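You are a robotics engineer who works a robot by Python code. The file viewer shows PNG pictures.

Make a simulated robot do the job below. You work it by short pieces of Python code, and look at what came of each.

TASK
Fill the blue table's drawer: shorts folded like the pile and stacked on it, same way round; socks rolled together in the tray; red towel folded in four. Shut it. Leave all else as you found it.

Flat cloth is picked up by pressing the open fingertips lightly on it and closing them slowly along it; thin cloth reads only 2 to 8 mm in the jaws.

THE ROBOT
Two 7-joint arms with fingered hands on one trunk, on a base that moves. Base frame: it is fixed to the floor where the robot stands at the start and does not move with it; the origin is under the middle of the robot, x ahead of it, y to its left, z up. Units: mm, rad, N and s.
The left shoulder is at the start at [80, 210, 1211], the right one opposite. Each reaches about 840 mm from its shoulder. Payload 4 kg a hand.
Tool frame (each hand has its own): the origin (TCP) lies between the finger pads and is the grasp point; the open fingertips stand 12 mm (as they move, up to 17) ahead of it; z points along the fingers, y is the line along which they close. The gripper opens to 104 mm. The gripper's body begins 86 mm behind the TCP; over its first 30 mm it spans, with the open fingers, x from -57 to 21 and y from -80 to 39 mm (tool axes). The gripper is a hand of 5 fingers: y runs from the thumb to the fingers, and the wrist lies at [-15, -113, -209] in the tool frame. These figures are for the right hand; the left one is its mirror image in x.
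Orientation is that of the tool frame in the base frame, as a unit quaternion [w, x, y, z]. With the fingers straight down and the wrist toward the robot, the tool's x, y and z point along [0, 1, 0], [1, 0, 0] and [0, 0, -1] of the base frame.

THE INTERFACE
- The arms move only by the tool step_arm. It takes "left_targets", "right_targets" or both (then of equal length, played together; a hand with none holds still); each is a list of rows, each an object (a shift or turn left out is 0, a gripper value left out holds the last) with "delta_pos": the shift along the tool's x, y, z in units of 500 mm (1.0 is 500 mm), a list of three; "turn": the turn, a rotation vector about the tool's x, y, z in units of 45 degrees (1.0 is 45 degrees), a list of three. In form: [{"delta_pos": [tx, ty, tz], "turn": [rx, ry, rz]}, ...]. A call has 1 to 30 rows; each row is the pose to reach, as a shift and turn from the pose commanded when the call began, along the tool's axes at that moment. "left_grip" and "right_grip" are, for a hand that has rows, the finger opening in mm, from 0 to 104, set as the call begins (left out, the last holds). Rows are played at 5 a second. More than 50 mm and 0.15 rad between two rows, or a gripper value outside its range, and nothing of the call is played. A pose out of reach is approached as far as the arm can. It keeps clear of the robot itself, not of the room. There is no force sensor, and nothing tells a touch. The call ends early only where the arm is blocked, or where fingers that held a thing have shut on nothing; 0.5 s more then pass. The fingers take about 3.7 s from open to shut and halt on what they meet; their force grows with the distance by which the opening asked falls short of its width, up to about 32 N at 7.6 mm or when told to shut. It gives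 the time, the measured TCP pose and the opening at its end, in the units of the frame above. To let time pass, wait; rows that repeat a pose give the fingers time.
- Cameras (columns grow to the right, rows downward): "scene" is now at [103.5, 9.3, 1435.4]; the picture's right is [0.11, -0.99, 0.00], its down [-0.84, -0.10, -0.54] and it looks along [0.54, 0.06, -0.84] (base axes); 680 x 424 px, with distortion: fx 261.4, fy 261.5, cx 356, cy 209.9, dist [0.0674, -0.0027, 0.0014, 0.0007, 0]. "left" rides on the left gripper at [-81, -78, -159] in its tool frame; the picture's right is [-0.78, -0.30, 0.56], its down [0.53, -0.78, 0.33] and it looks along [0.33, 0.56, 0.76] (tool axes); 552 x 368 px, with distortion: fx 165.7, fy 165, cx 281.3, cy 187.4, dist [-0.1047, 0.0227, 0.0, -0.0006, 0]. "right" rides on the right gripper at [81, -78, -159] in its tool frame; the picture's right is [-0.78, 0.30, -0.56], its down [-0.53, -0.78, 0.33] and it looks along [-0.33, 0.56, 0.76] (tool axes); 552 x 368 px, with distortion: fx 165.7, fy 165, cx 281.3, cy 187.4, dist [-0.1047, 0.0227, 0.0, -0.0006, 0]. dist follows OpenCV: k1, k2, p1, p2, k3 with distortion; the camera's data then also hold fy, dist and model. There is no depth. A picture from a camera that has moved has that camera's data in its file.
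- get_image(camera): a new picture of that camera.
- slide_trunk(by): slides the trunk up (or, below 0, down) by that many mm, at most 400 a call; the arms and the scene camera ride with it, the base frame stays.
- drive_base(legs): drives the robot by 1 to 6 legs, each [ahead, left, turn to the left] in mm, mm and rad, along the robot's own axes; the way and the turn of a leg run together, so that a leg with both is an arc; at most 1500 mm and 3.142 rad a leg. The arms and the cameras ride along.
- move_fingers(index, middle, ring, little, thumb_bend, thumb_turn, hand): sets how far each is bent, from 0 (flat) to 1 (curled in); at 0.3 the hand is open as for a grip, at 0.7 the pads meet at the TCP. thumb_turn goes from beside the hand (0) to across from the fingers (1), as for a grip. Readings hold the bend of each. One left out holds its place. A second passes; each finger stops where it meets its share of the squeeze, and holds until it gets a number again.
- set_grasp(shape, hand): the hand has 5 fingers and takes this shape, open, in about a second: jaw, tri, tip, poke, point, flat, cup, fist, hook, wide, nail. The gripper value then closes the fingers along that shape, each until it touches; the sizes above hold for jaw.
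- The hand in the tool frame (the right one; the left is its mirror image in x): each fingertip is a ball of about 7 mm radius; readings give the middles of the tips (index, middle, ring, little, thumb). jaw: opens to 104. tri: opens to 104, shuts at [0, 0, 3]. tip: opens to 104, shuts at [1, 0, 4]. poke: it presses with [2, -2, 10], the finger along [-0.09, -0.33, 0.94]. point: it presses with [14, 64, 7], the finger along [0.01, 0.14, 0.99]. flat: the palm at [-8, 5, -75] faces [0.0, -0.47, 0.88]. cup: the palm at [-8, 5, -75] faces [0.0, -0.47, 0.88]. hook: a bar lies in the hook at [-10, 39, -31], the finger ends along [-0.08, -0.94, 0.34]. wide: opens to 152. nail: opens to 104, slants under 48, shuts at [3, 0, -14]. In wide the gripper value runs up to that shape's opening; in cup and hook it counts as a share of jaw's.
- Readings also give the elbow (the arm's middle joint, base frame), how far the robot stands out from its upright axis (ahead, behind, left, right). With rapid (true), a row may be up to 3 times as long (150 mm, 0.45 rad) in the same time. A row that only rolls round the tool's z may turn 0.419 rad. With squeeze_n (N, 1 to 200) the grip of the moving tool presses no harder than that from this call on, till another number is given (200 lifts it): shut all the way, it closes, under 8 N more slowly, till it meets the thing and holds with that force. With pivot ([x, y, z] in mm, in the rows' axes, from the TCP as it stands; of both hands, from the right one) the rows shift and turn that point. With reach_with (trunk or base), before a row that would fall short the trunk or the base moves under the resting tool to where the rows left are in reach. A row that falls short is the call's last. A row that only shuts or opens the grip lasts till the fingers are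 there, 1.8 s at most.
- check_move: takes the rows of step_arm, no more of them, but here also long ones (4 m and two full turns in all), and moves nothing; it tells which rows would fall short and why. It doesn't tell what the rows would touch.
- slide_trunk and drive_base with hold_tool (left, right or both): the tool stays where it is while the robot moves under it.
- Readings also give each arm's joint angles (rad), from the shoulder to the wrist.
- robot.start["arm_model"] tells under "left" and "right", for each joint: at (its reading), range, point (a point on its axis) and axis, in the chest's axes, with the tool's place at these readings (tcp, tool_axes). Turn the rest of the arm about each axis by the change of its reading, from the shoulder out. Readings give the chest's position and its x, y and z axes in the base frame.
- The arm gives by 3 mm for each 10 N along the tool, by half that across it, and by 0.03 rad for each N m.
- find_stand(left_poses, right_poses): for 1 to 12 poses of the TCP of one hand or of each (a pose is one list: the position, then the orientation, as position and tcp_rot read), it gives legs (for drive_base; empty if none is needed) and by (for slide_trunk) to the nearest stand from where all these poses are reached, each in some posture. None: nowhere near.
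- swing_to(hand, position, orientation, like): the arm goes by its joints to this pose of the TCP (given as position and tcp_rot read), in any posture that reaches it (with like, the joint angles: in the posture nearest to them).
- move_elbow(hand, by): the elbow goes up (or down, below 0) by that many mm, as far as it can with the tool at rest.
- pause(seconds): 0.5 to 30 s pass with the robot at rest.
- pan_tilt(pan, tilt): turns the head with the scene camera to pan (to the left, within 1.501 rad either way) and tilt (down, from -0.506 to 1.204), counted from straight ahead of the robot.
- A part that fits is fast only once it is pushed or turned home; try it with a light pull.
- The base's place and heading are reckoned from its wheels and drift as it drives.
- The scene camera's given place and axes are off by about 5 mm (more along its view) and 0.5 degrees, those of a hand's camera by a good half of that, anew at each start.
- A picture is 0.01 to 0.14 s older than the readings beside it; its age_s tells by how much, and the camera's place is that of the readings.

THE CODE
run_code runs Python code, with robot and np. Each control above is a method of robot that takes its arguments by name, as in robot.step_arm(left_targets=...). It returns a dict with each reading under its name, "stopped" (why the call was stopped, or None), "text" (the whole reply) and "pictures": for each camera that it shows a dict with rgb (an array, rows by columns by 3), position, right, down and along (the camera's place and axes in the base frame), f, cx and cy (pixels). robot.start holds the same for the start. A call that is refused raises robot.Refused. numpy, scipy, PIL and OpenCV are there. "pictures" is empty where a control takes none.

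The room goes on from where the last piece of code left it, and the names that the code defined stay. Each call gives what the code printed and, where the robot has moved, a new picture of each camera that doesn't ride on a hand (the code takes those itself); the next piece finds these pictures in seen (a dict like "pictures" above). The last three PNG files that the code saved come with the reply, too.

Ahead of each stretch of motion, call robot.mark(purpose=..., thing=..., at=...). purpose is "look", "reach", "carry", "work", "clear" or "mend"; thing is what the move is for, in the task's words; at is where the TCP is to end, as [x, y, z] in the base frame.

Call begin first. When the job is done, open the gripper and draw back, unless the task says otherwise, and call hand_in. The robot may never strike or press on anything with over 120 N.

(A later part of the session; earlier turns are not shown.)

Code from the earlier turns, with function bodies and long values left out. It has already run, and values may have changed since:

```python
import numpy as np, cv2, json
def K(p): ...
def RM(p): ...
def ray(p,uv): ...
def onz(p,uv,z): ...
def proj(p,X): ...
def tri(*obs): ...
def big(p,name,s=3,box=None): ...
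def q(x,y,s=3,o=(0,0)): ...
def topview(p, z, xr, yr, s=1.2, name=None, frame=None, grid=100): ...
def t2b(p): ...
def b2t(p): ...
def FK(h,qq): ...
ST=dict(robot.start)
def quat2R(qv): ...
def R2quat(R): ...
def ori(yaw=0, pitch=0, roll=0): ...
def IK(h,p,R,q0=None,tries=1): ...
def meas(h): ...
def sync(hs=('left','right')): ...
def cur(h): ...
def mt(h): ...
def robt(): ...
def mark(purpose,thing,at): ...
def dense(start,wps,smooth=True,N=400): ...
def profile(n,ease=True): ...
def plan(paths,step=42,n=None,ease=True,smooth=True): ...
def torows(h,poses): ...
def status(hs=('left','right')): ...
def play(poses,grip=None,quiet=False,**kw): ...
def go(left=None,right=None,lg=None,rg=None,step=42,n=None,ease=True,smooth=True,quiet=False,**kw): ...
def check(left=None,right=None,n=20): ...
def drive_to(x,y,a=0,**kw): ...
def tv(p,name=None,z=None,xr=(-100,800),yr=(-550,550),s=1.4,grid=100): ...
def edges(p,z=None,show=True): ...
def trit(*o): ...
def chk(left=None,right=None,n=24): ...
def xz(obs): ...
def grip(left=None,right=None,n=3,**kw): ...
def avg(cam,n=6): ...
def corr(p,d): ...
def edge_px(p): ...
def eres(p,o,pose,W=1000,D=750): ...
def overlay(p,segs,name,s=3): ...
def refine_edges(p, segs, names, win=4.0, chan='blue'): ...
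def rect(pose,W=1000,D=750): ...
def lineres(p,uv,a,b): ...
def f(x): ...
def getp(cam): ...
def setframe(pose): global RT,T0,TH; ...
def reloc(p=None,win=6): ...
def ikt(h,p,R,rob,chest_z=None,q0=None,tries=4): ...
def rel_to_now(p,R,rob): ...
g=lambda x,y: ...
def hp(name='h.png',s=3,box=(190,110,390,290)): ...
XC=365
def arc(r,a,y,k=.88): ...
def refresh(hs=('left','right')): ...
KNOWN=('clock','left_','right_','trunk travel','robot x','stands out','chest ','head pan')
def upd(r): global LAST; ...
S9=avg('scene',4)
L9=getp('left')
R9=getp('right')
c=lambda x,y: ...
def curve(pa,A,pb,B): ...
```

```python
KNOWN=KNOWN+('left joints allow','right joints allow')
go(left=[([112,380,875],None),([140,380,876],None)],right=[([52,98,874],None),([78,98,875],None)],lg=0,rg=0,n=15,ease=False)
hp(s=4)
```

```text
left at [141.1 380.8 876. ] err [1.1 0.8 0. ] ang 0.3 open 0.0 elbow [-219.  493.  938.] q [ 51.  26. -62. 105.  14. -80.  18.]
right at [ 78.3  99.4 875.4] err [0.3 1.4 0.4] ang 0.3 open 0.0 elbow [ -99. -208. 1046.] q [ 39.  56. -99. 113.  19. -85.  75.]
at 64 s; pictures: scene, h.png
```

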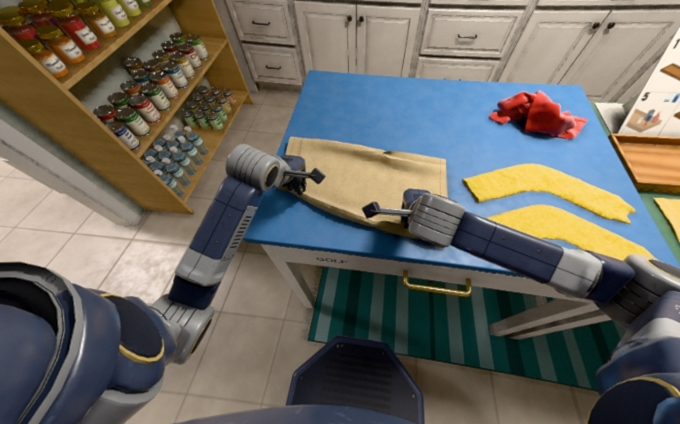

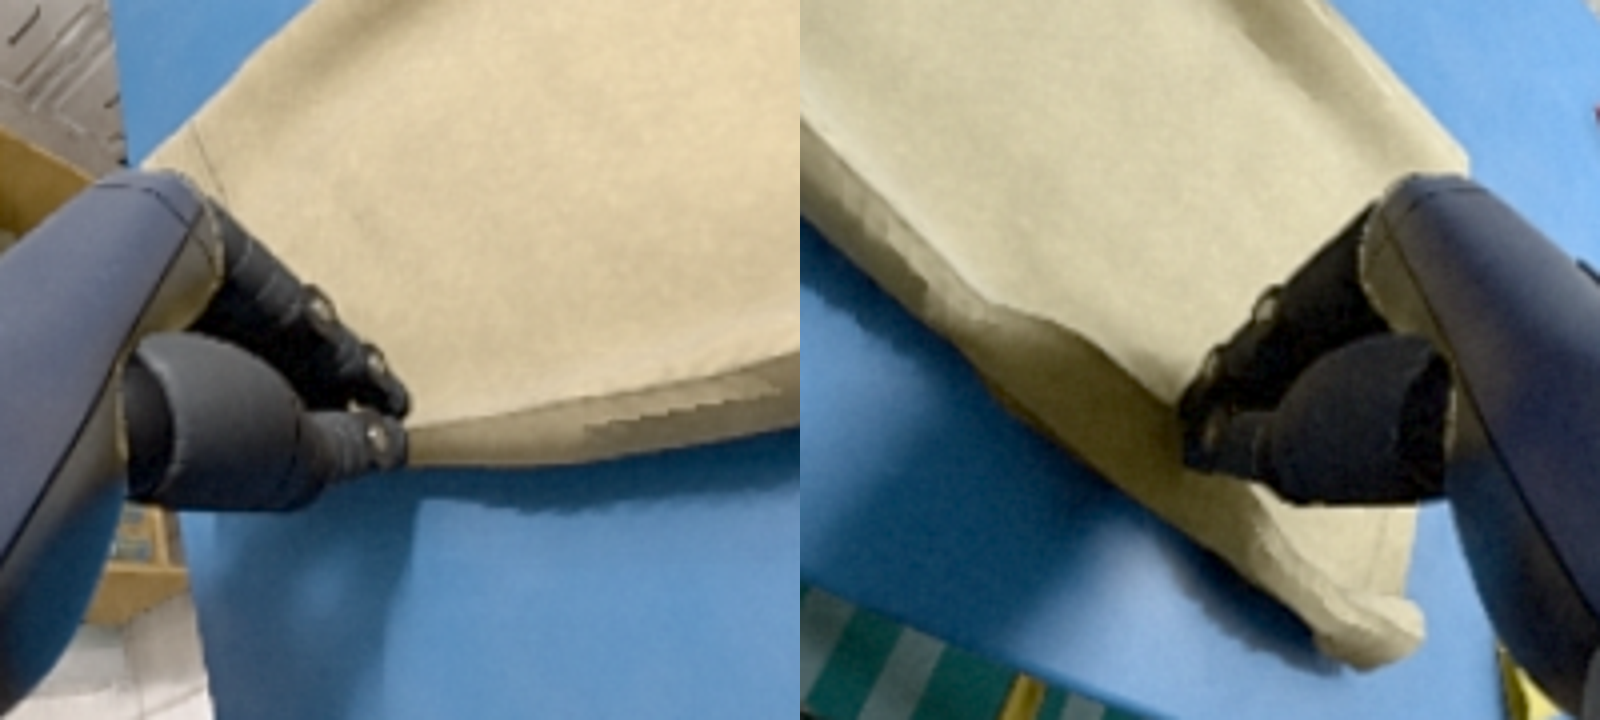

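```python
def arc2(r,a,y): return [XC+r*np.cos(np.radians(a)),y,852+r*np.sin(np.radians(a))]
go(left=[([140,380,905],ori(0,8)),(arc2(222,150,380),ori(0,15))],right=[([72,98,915],ori(0,8)),(arc2(302,150,98),ori(0,15))],step=25)
hp(s=3,box=(150,80,420,320))
```

```text
left at [173.1 380.6 963.1] err [0.3 0.6 0.1] ang 0.2 open 0.0 elbow [-200.  505.  949.] q [ 48.  31. -58. 113.  12. -77.  21.]
right at [ 103.1   99.  1003.2] err [-0.3  1.   0.2] ang 0.4 open 0.0 elbow [ -66. -204. 1088.] q [ 34.  66. -86. 123.  19. -96.  75.]
at 68 s; pictures: scene, h.png
```

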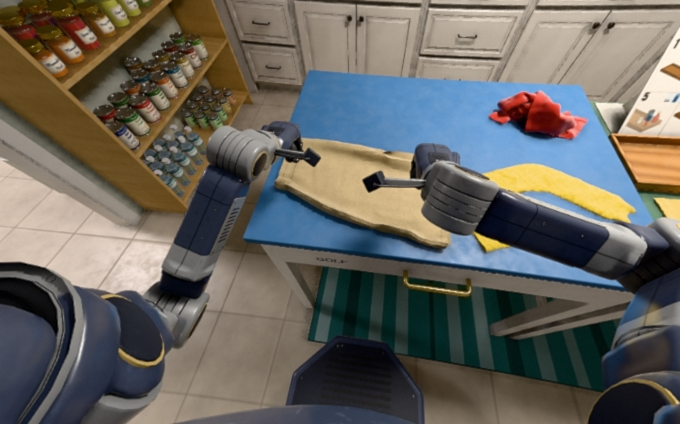

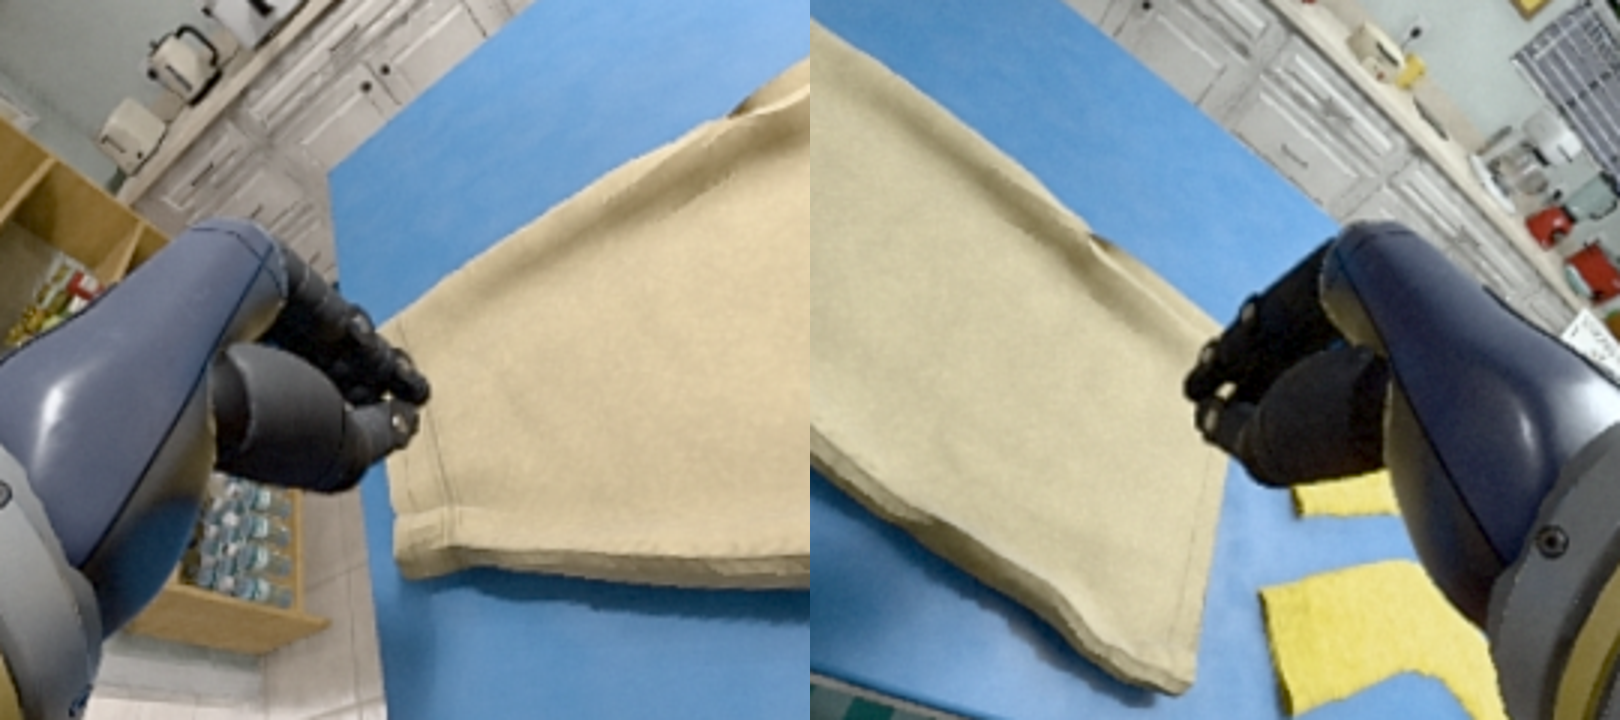

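```python
S9=avg('scene',4);L9=avg('left',3);R9=avg('right',3);big(L9,'l.png',5,(230,100,552,300));big(R9,'r.png',5,(30,100,352,340));big(S9,'c.png',8,(260,120,470,260))
```

```text
at 68 s; pictures: l.png, r.png, c.png
```

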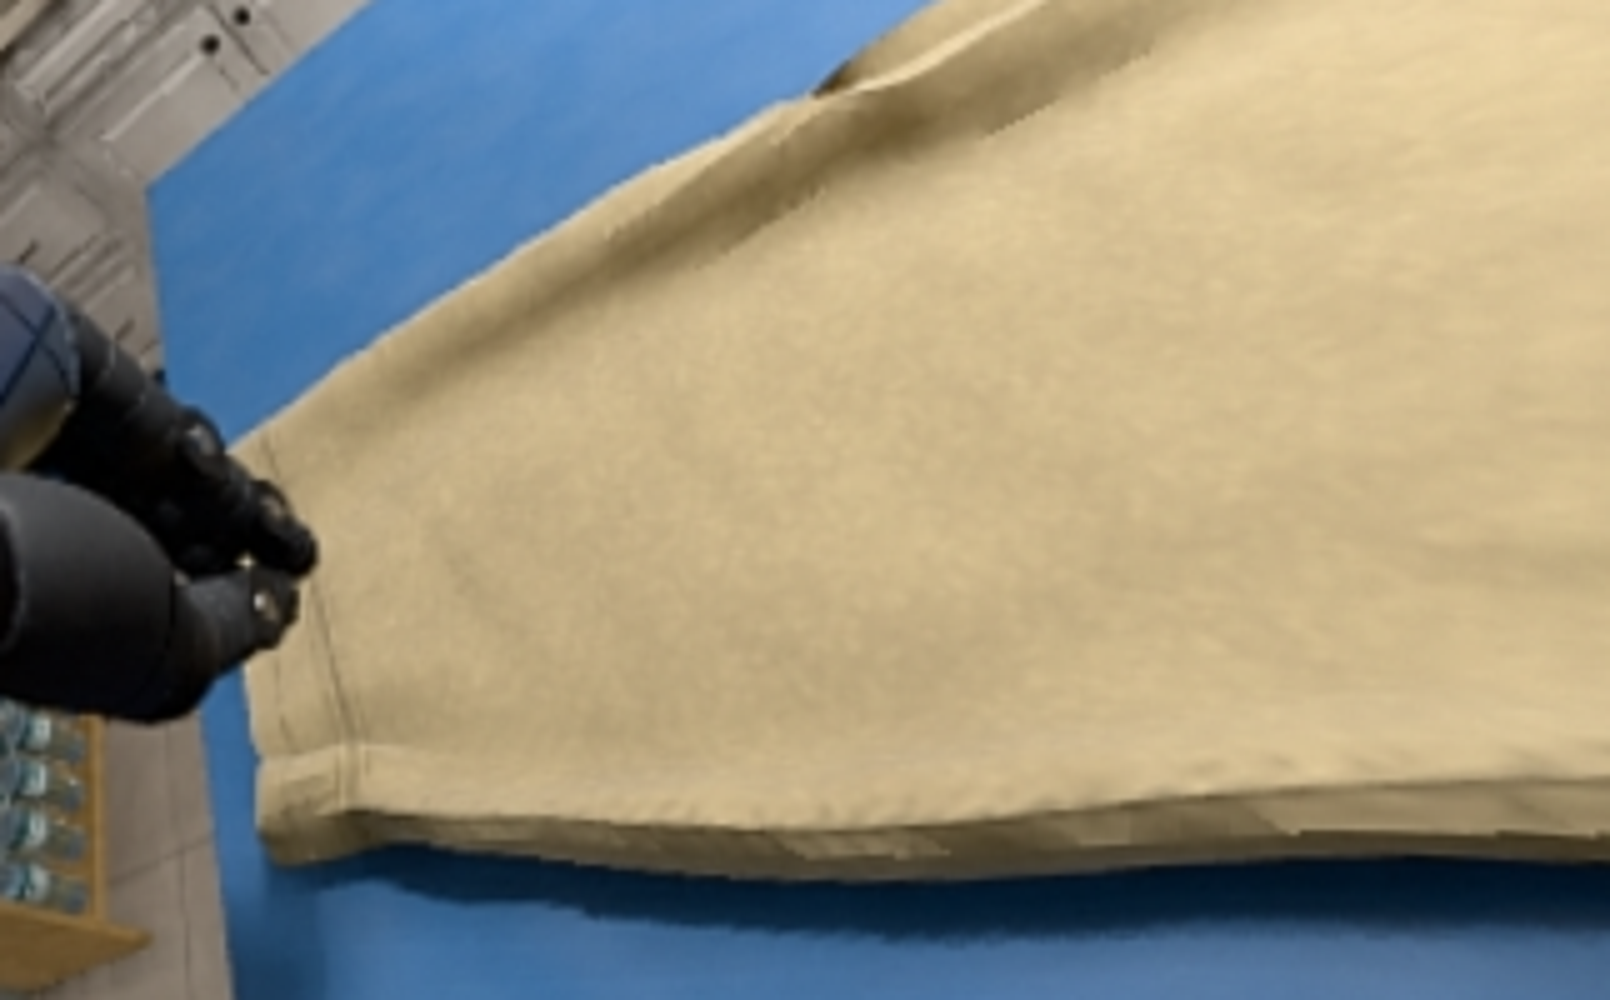

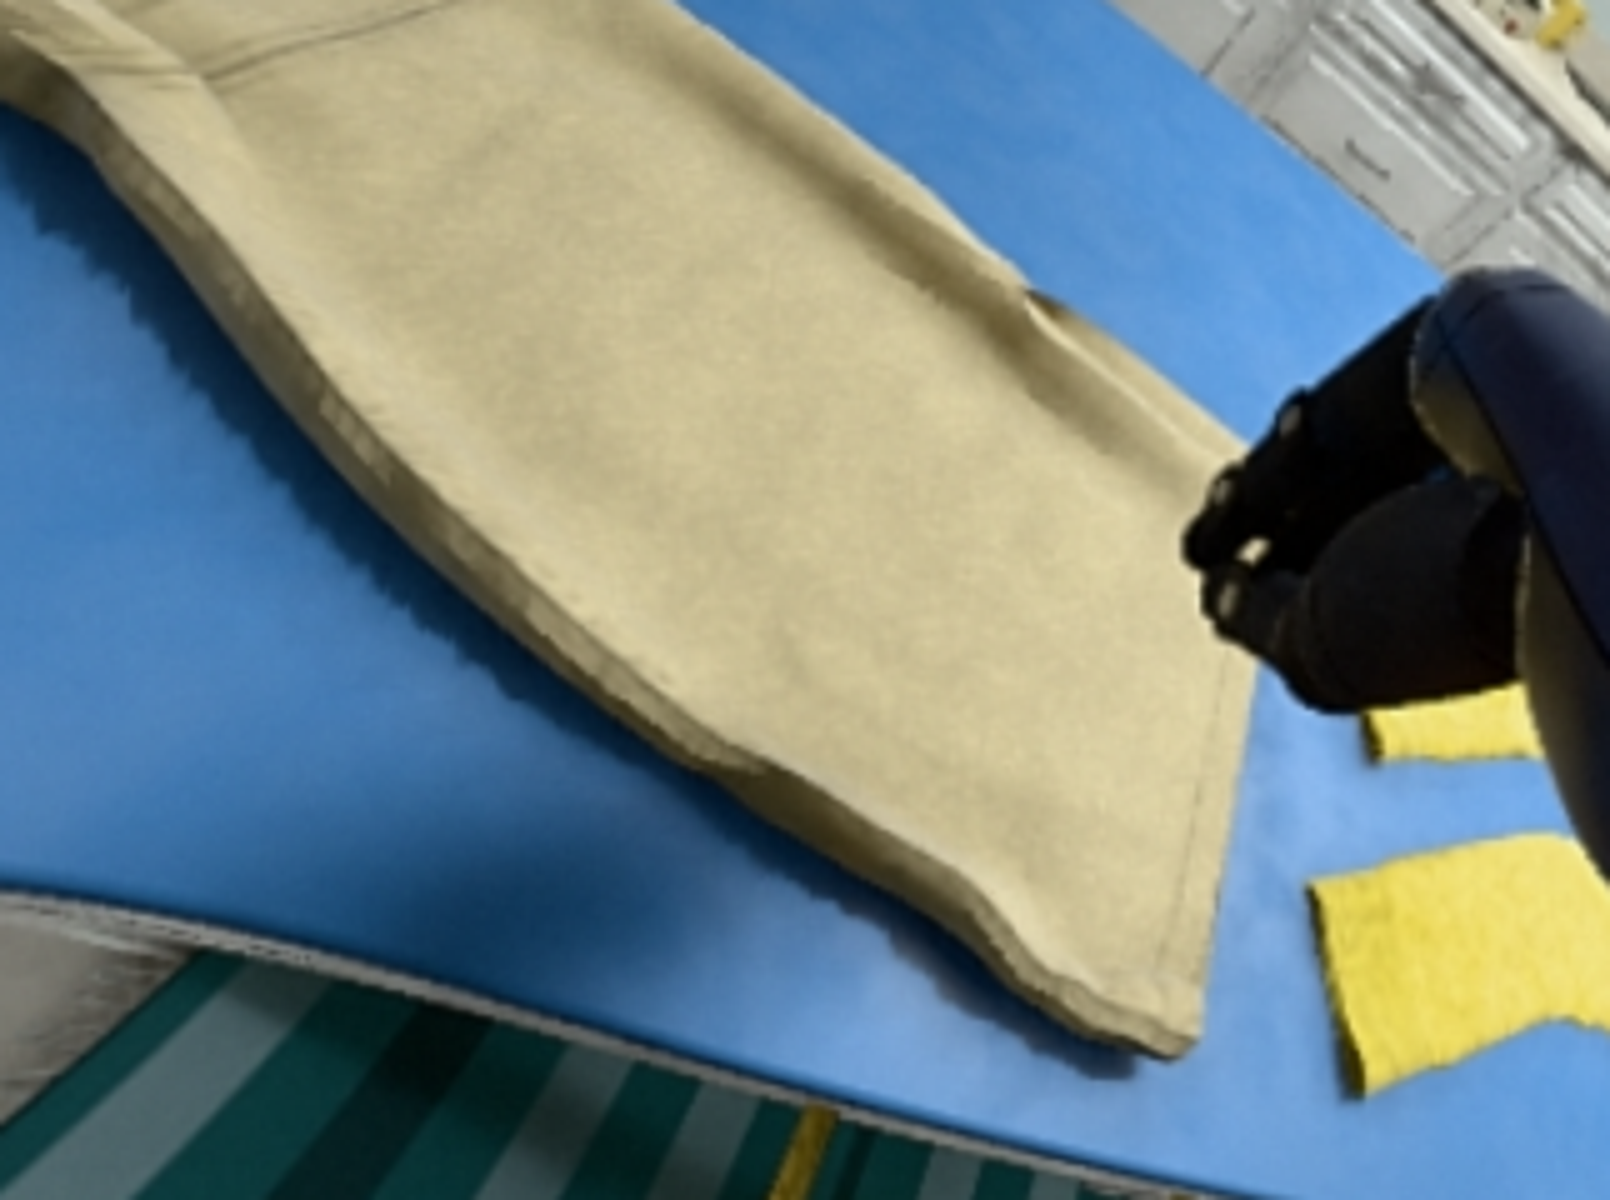

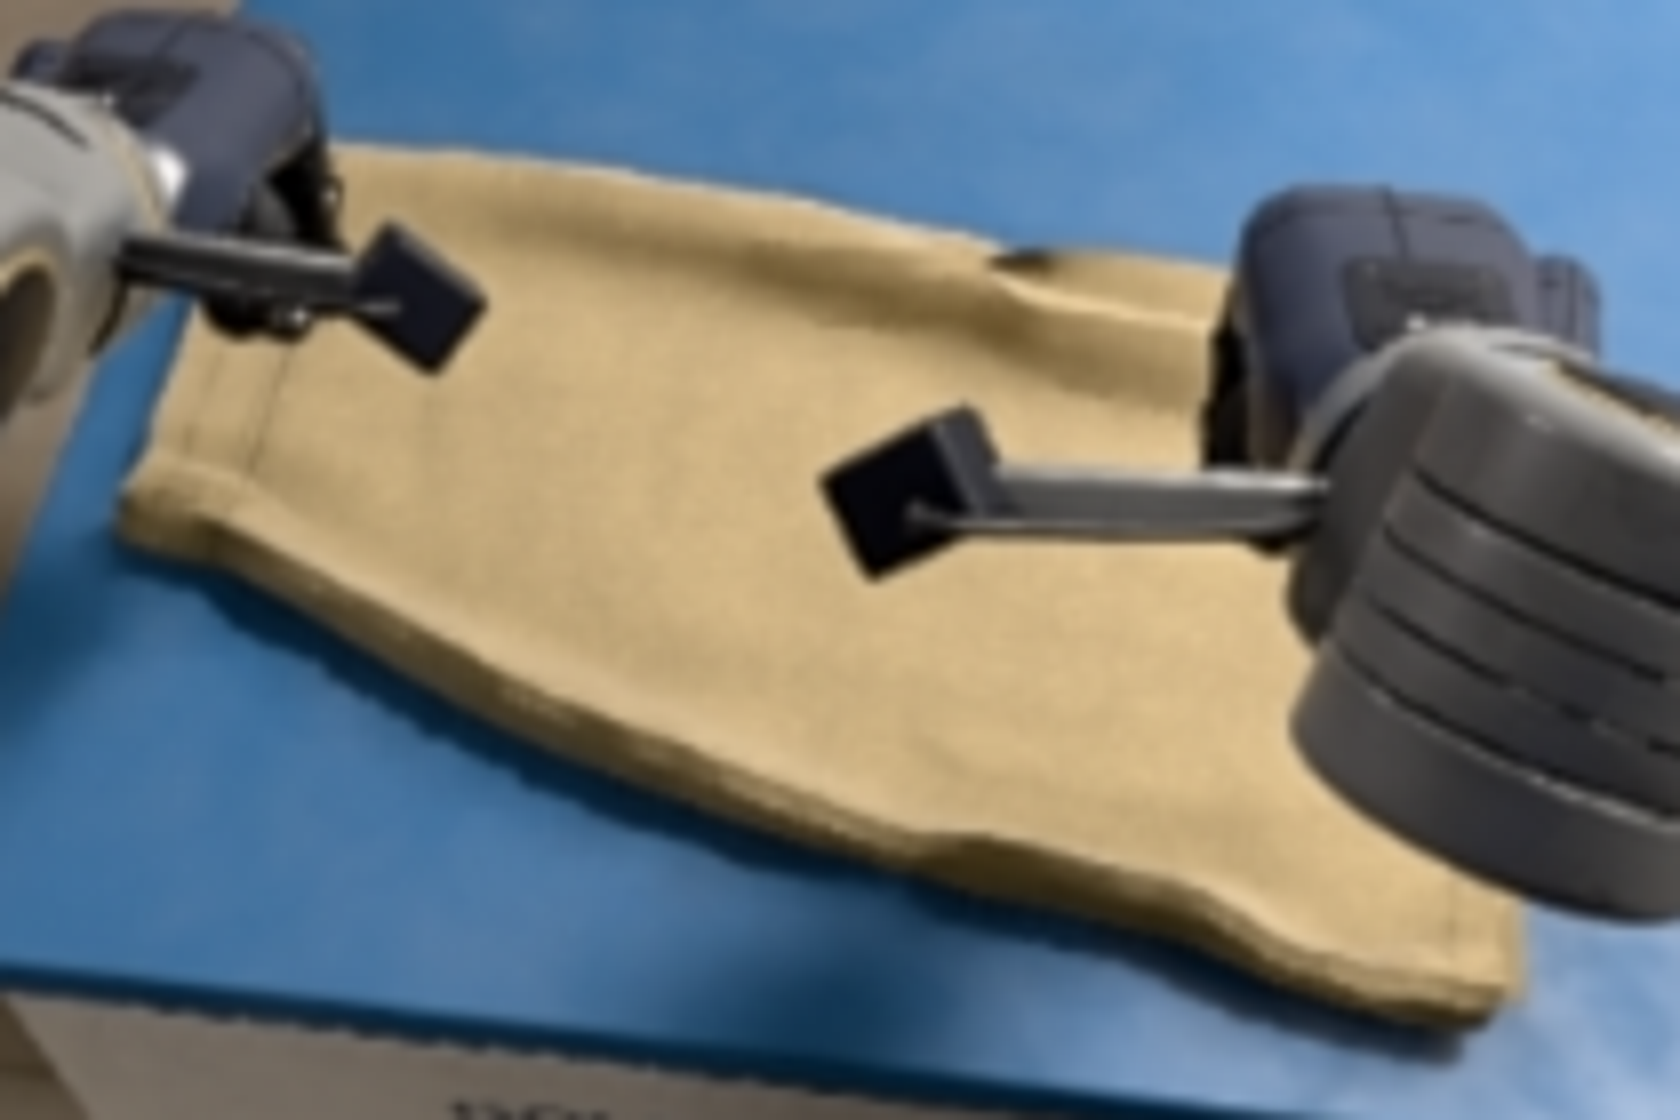

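```python
rr=lambda x,y:q(x,y,5,(30,100)); ll=lambda x,y:q(x,y,5,(230,100))
A=[c(*u) for u in [(220,508),(350,585),(500,665),(800,795),(930,835),(1190,878),(1330,960),(1495,990)]]
curve(S9,A,R9,[rr(*u) for u in [(20,40),(60,65),(200,230),(330,385),(500,550),(700,725),(790,770),(960,875),(1060,990),(1195,1040)]])
print()
curve(S9,A[:3],L9,[ll(*u) for u in [(320,812),(370,810),(550,825),(850,830),(1100,808),(1300,786),(1600,777)]])
print('hem corner',trit((S9,c(1500,995)),(R9,rr(1197,1042))),'crotch',trit((S9,c(992,262)),(R9,rr(1028,290)),(L9,ll(815,95))))
print('waist seam',trit((S9,c(245,478)),(R9,rr(203,82)),(L9,ll(352,745))))
```

```text
[148.6 415.9 888.1] 0.5
[127.  367.8 884.1] 0.1
[103.2 313.7 883.1] 0.2
[ 80.2 214.3 861.8] 0.1
[ 71.7 171.9 860.6] 0.1
[ 46.9  96.4 896.6] 0.1
[ 36.9  51.9 875. ] 0.1
[ 36.5   3.3 869.3] 0.2

[151.7 417.6 884.8] 0.0
[130.7 369.6 878.5] 0.1
[107.  314.9 877.1] 0.1
hem corner (array([ 36.4,   1.1, 867. ]), [0.0, 0.0]) crotch (array([315. , 170.7, 868.6]), [1.1, 0.7, 1.3])
waist seam (array([186.5, 425.1, 855. ]), [1.1, 0.8, 1.0])
at 68 s; pictures: none, as the robot has not moved
```

```python
def back(p,R,d): return np.array(p,float)-R[:,2]*d
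for pit in (35,45,52):
    Rg=ori(0,pit);gl=[142,372,871];gr=[60,92,876]
    chk(left=[(back(gl,Rg,45),Rg),(gl,Rg),(arc2(222,120,372),ori(0,20)),([148,372,872],Rg)],right=[(back(gr,Rg,45),Rg),(gr,Rg),(arc2(300,120,92),ori(0,20)),([68,92,870],Rg)])
Rg=ori(15,45)
chk(right=[(back(gr,Rg,45),Rg),(gr,Rg),(arc2(300,120,92),ori(15,20)),([68,92,870],Rg)])
```

```text
every row is in reach 
every row is in reach 
every row is in reach 
every row is in reach
at 68 s; pictures: scene
```

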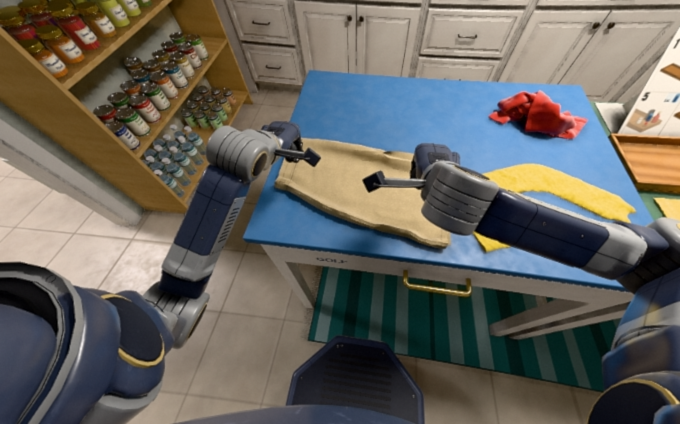

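```python
RL=ori(-15,48);RR=ori(-4,48);gl=[143,368,871];gr=[59,92,876]
mark('mend','shorts',gl)
go(left=[(back(gl,RL,45),RL),(gl,RL)],right=[(back(gr,RR,45),RR),(gr,RR)],lg=26,rg=26,step=34)
hp(s=5,box=(210,130,370,280))
```

```text
left at [144.  368.7 870.3] err [ 1.   0.7 -0.7] ang 0.2 open 26.2 elbow [-332.  284.  932.] q [ 71. -19. -40. 100.  76. -46. -92.]
right at [ 58.8  92.8 875.5] err [-0.2  0.8 -0.5] ang 0.2 open 24.0 elbow [-127. -192. 1007.] q [  42.   44. -140.  107.  -54. -100.  109.]
at 70 s; pictures: scene, h.png
```

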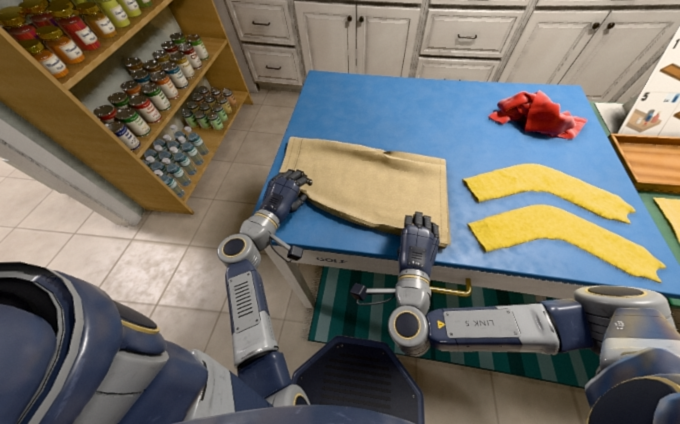

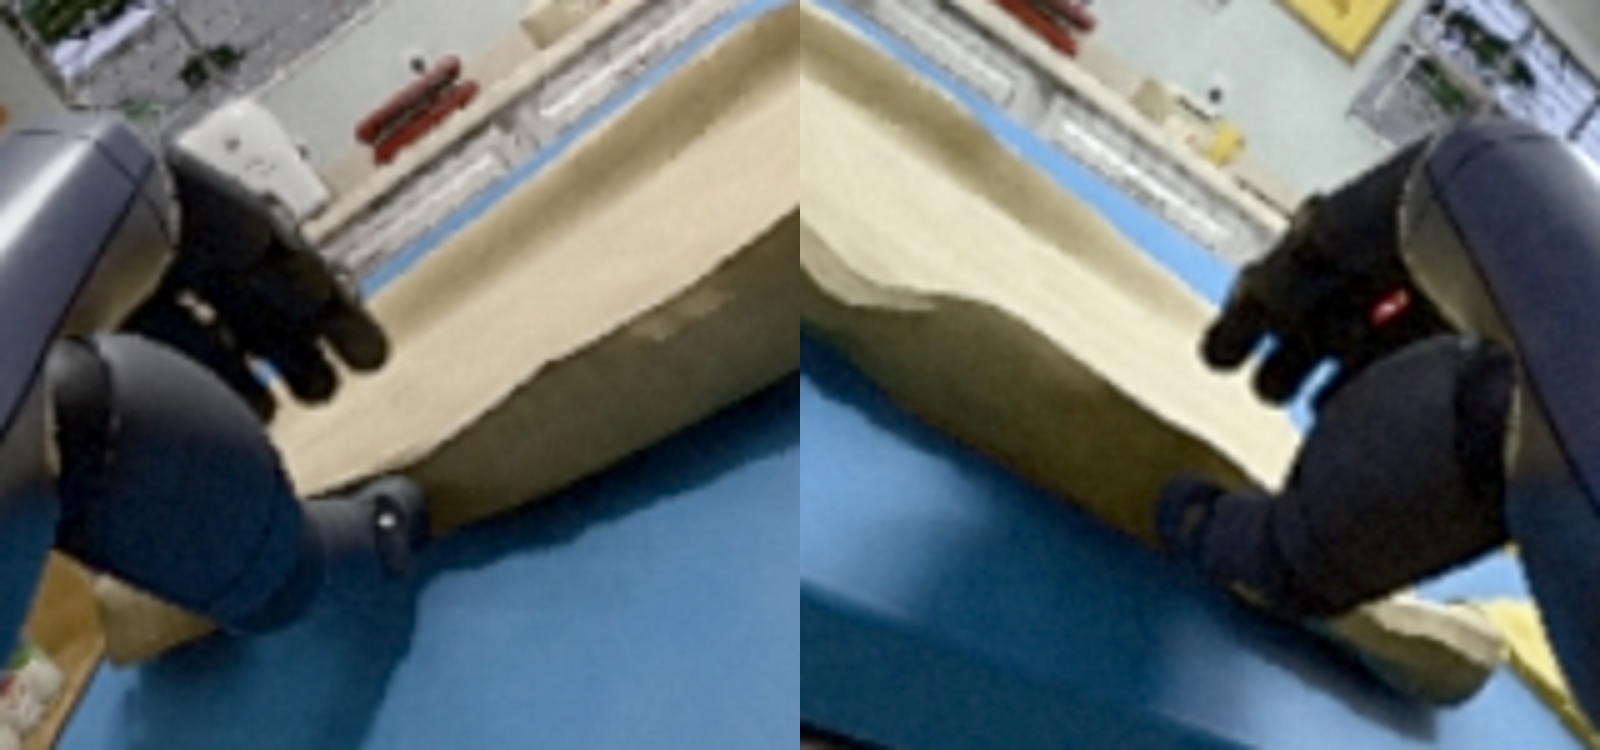

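```python
go(left=[([148,366,868],None)],right=[([64,92,871],None)],lg=0,rg=0,n=7,ease=False)
hp('h0.png',s=5,box=(210,130,370,280))
go(left=[([150,367,915],ori(-15,42))],right=[([66,92,925],ori(-4,42))],step=20)
hp(s=5,box=(210,130,370,280))
```

```text
left at [148.5 366.8 868.2] err [0.5 0.8 0.2] ang 0.2 open 0.0 elbow [-331.  288.  931.] q [ 71. -18. -41.  99.  76. -45. -92.]
right at [ 63.7  93.3 870.9] err [-0.3  1.3 -0.1] ang 0.2 open 0.0 elbow [-126. -191. 1006.] q [  42.   44. -139.  105.  -53.  -99.  110.]
left at [150.4 367.7 914.4] err [ 0.4  0.7 -0.6] ang 0.1 open 0.0 elbow [-327.  311.  923.] q [ 69. -14. -47. 109.  54. -45. -64.]
right at [ 65.5  92.7 925.4] err [-0.5  0.7  0.4] ang 0.3 open 0.0 elbow [-125. -204. 1018.] q [  44.   47. -131.  119.  -44.  -98.   97.]
at 74 s; pictures: scene, h0.png, h.png
```

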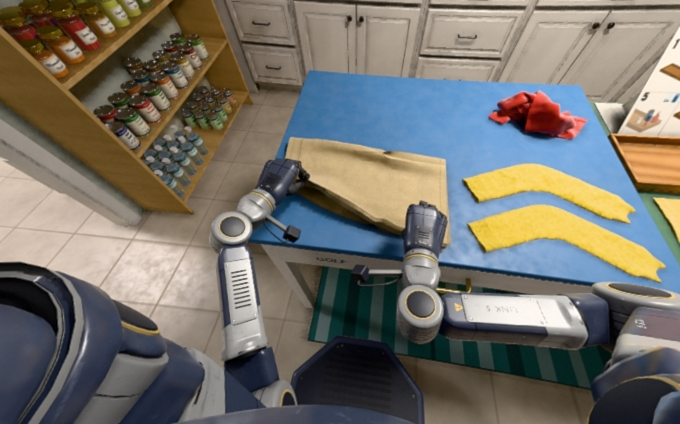

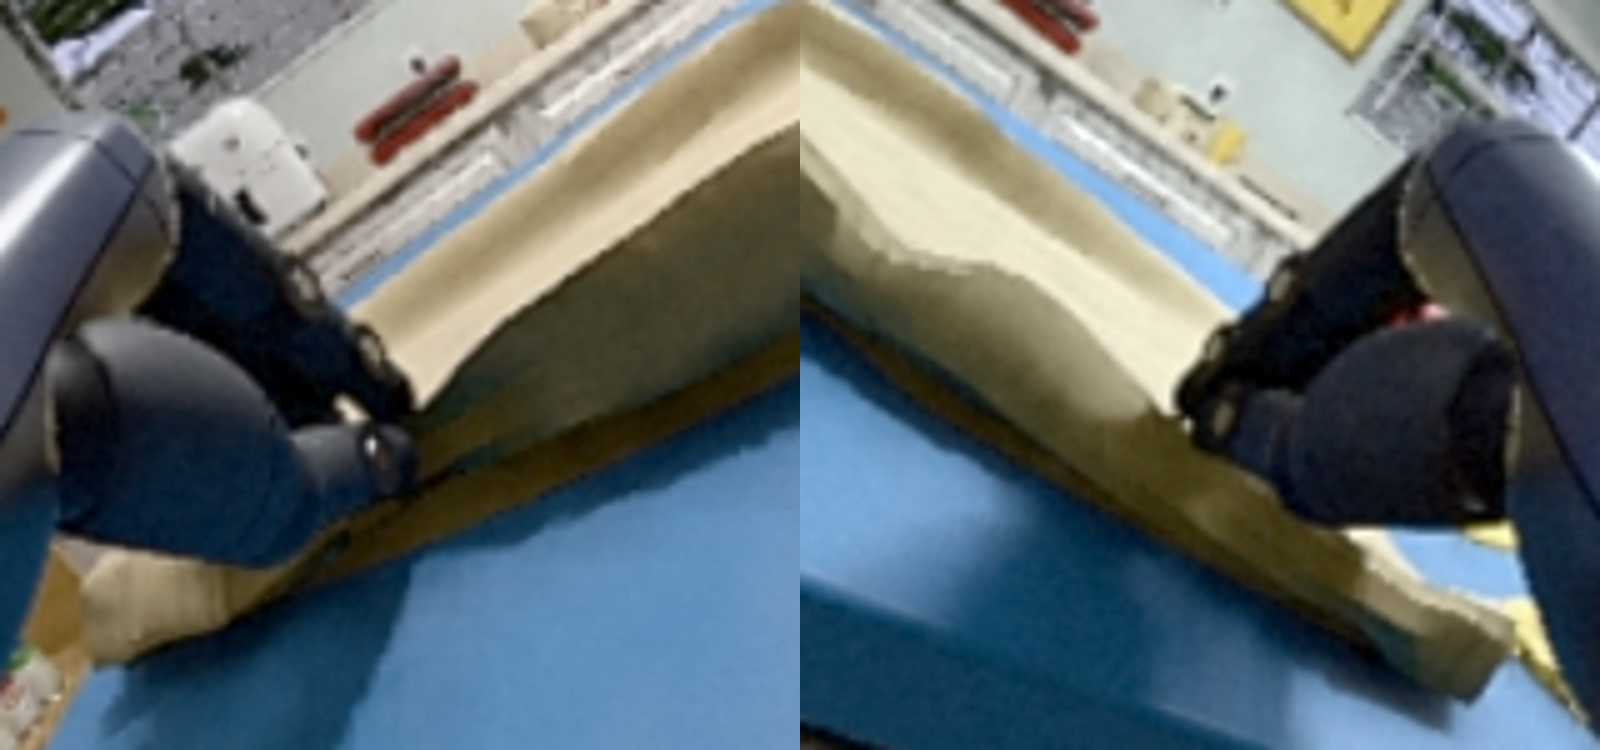

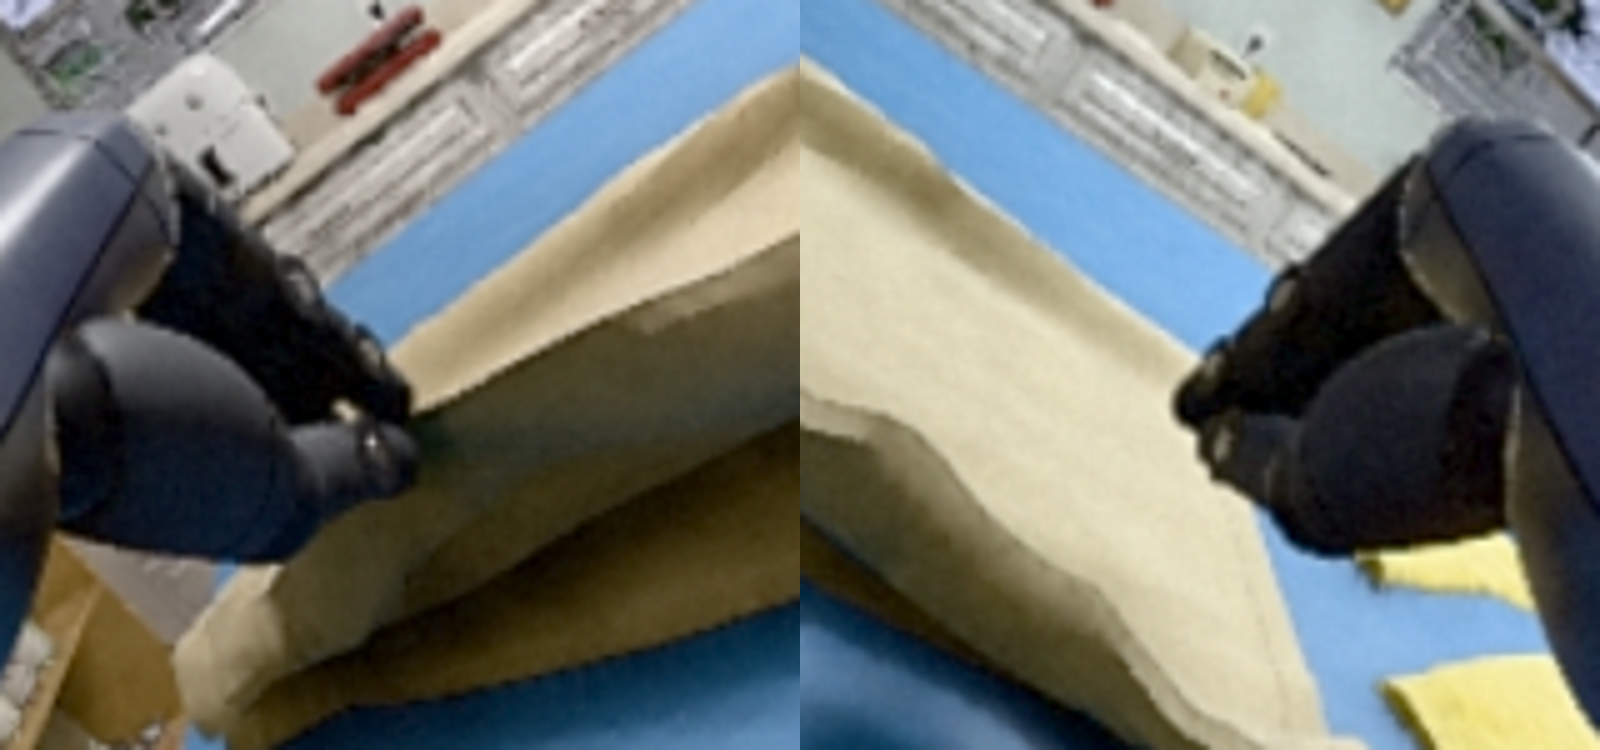

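```python
S9=avg('scene',3);L9=avg('left',3);R9=avg('right',3);big(L9,'l.png',5,(230,20,552,300));big(R9,'r.png',5,(30,100,352,340));big(S9,'c.png',8,(260,120,470,260))
```

```text
at 74 s; pictures: l.png, r.png, c.png
```

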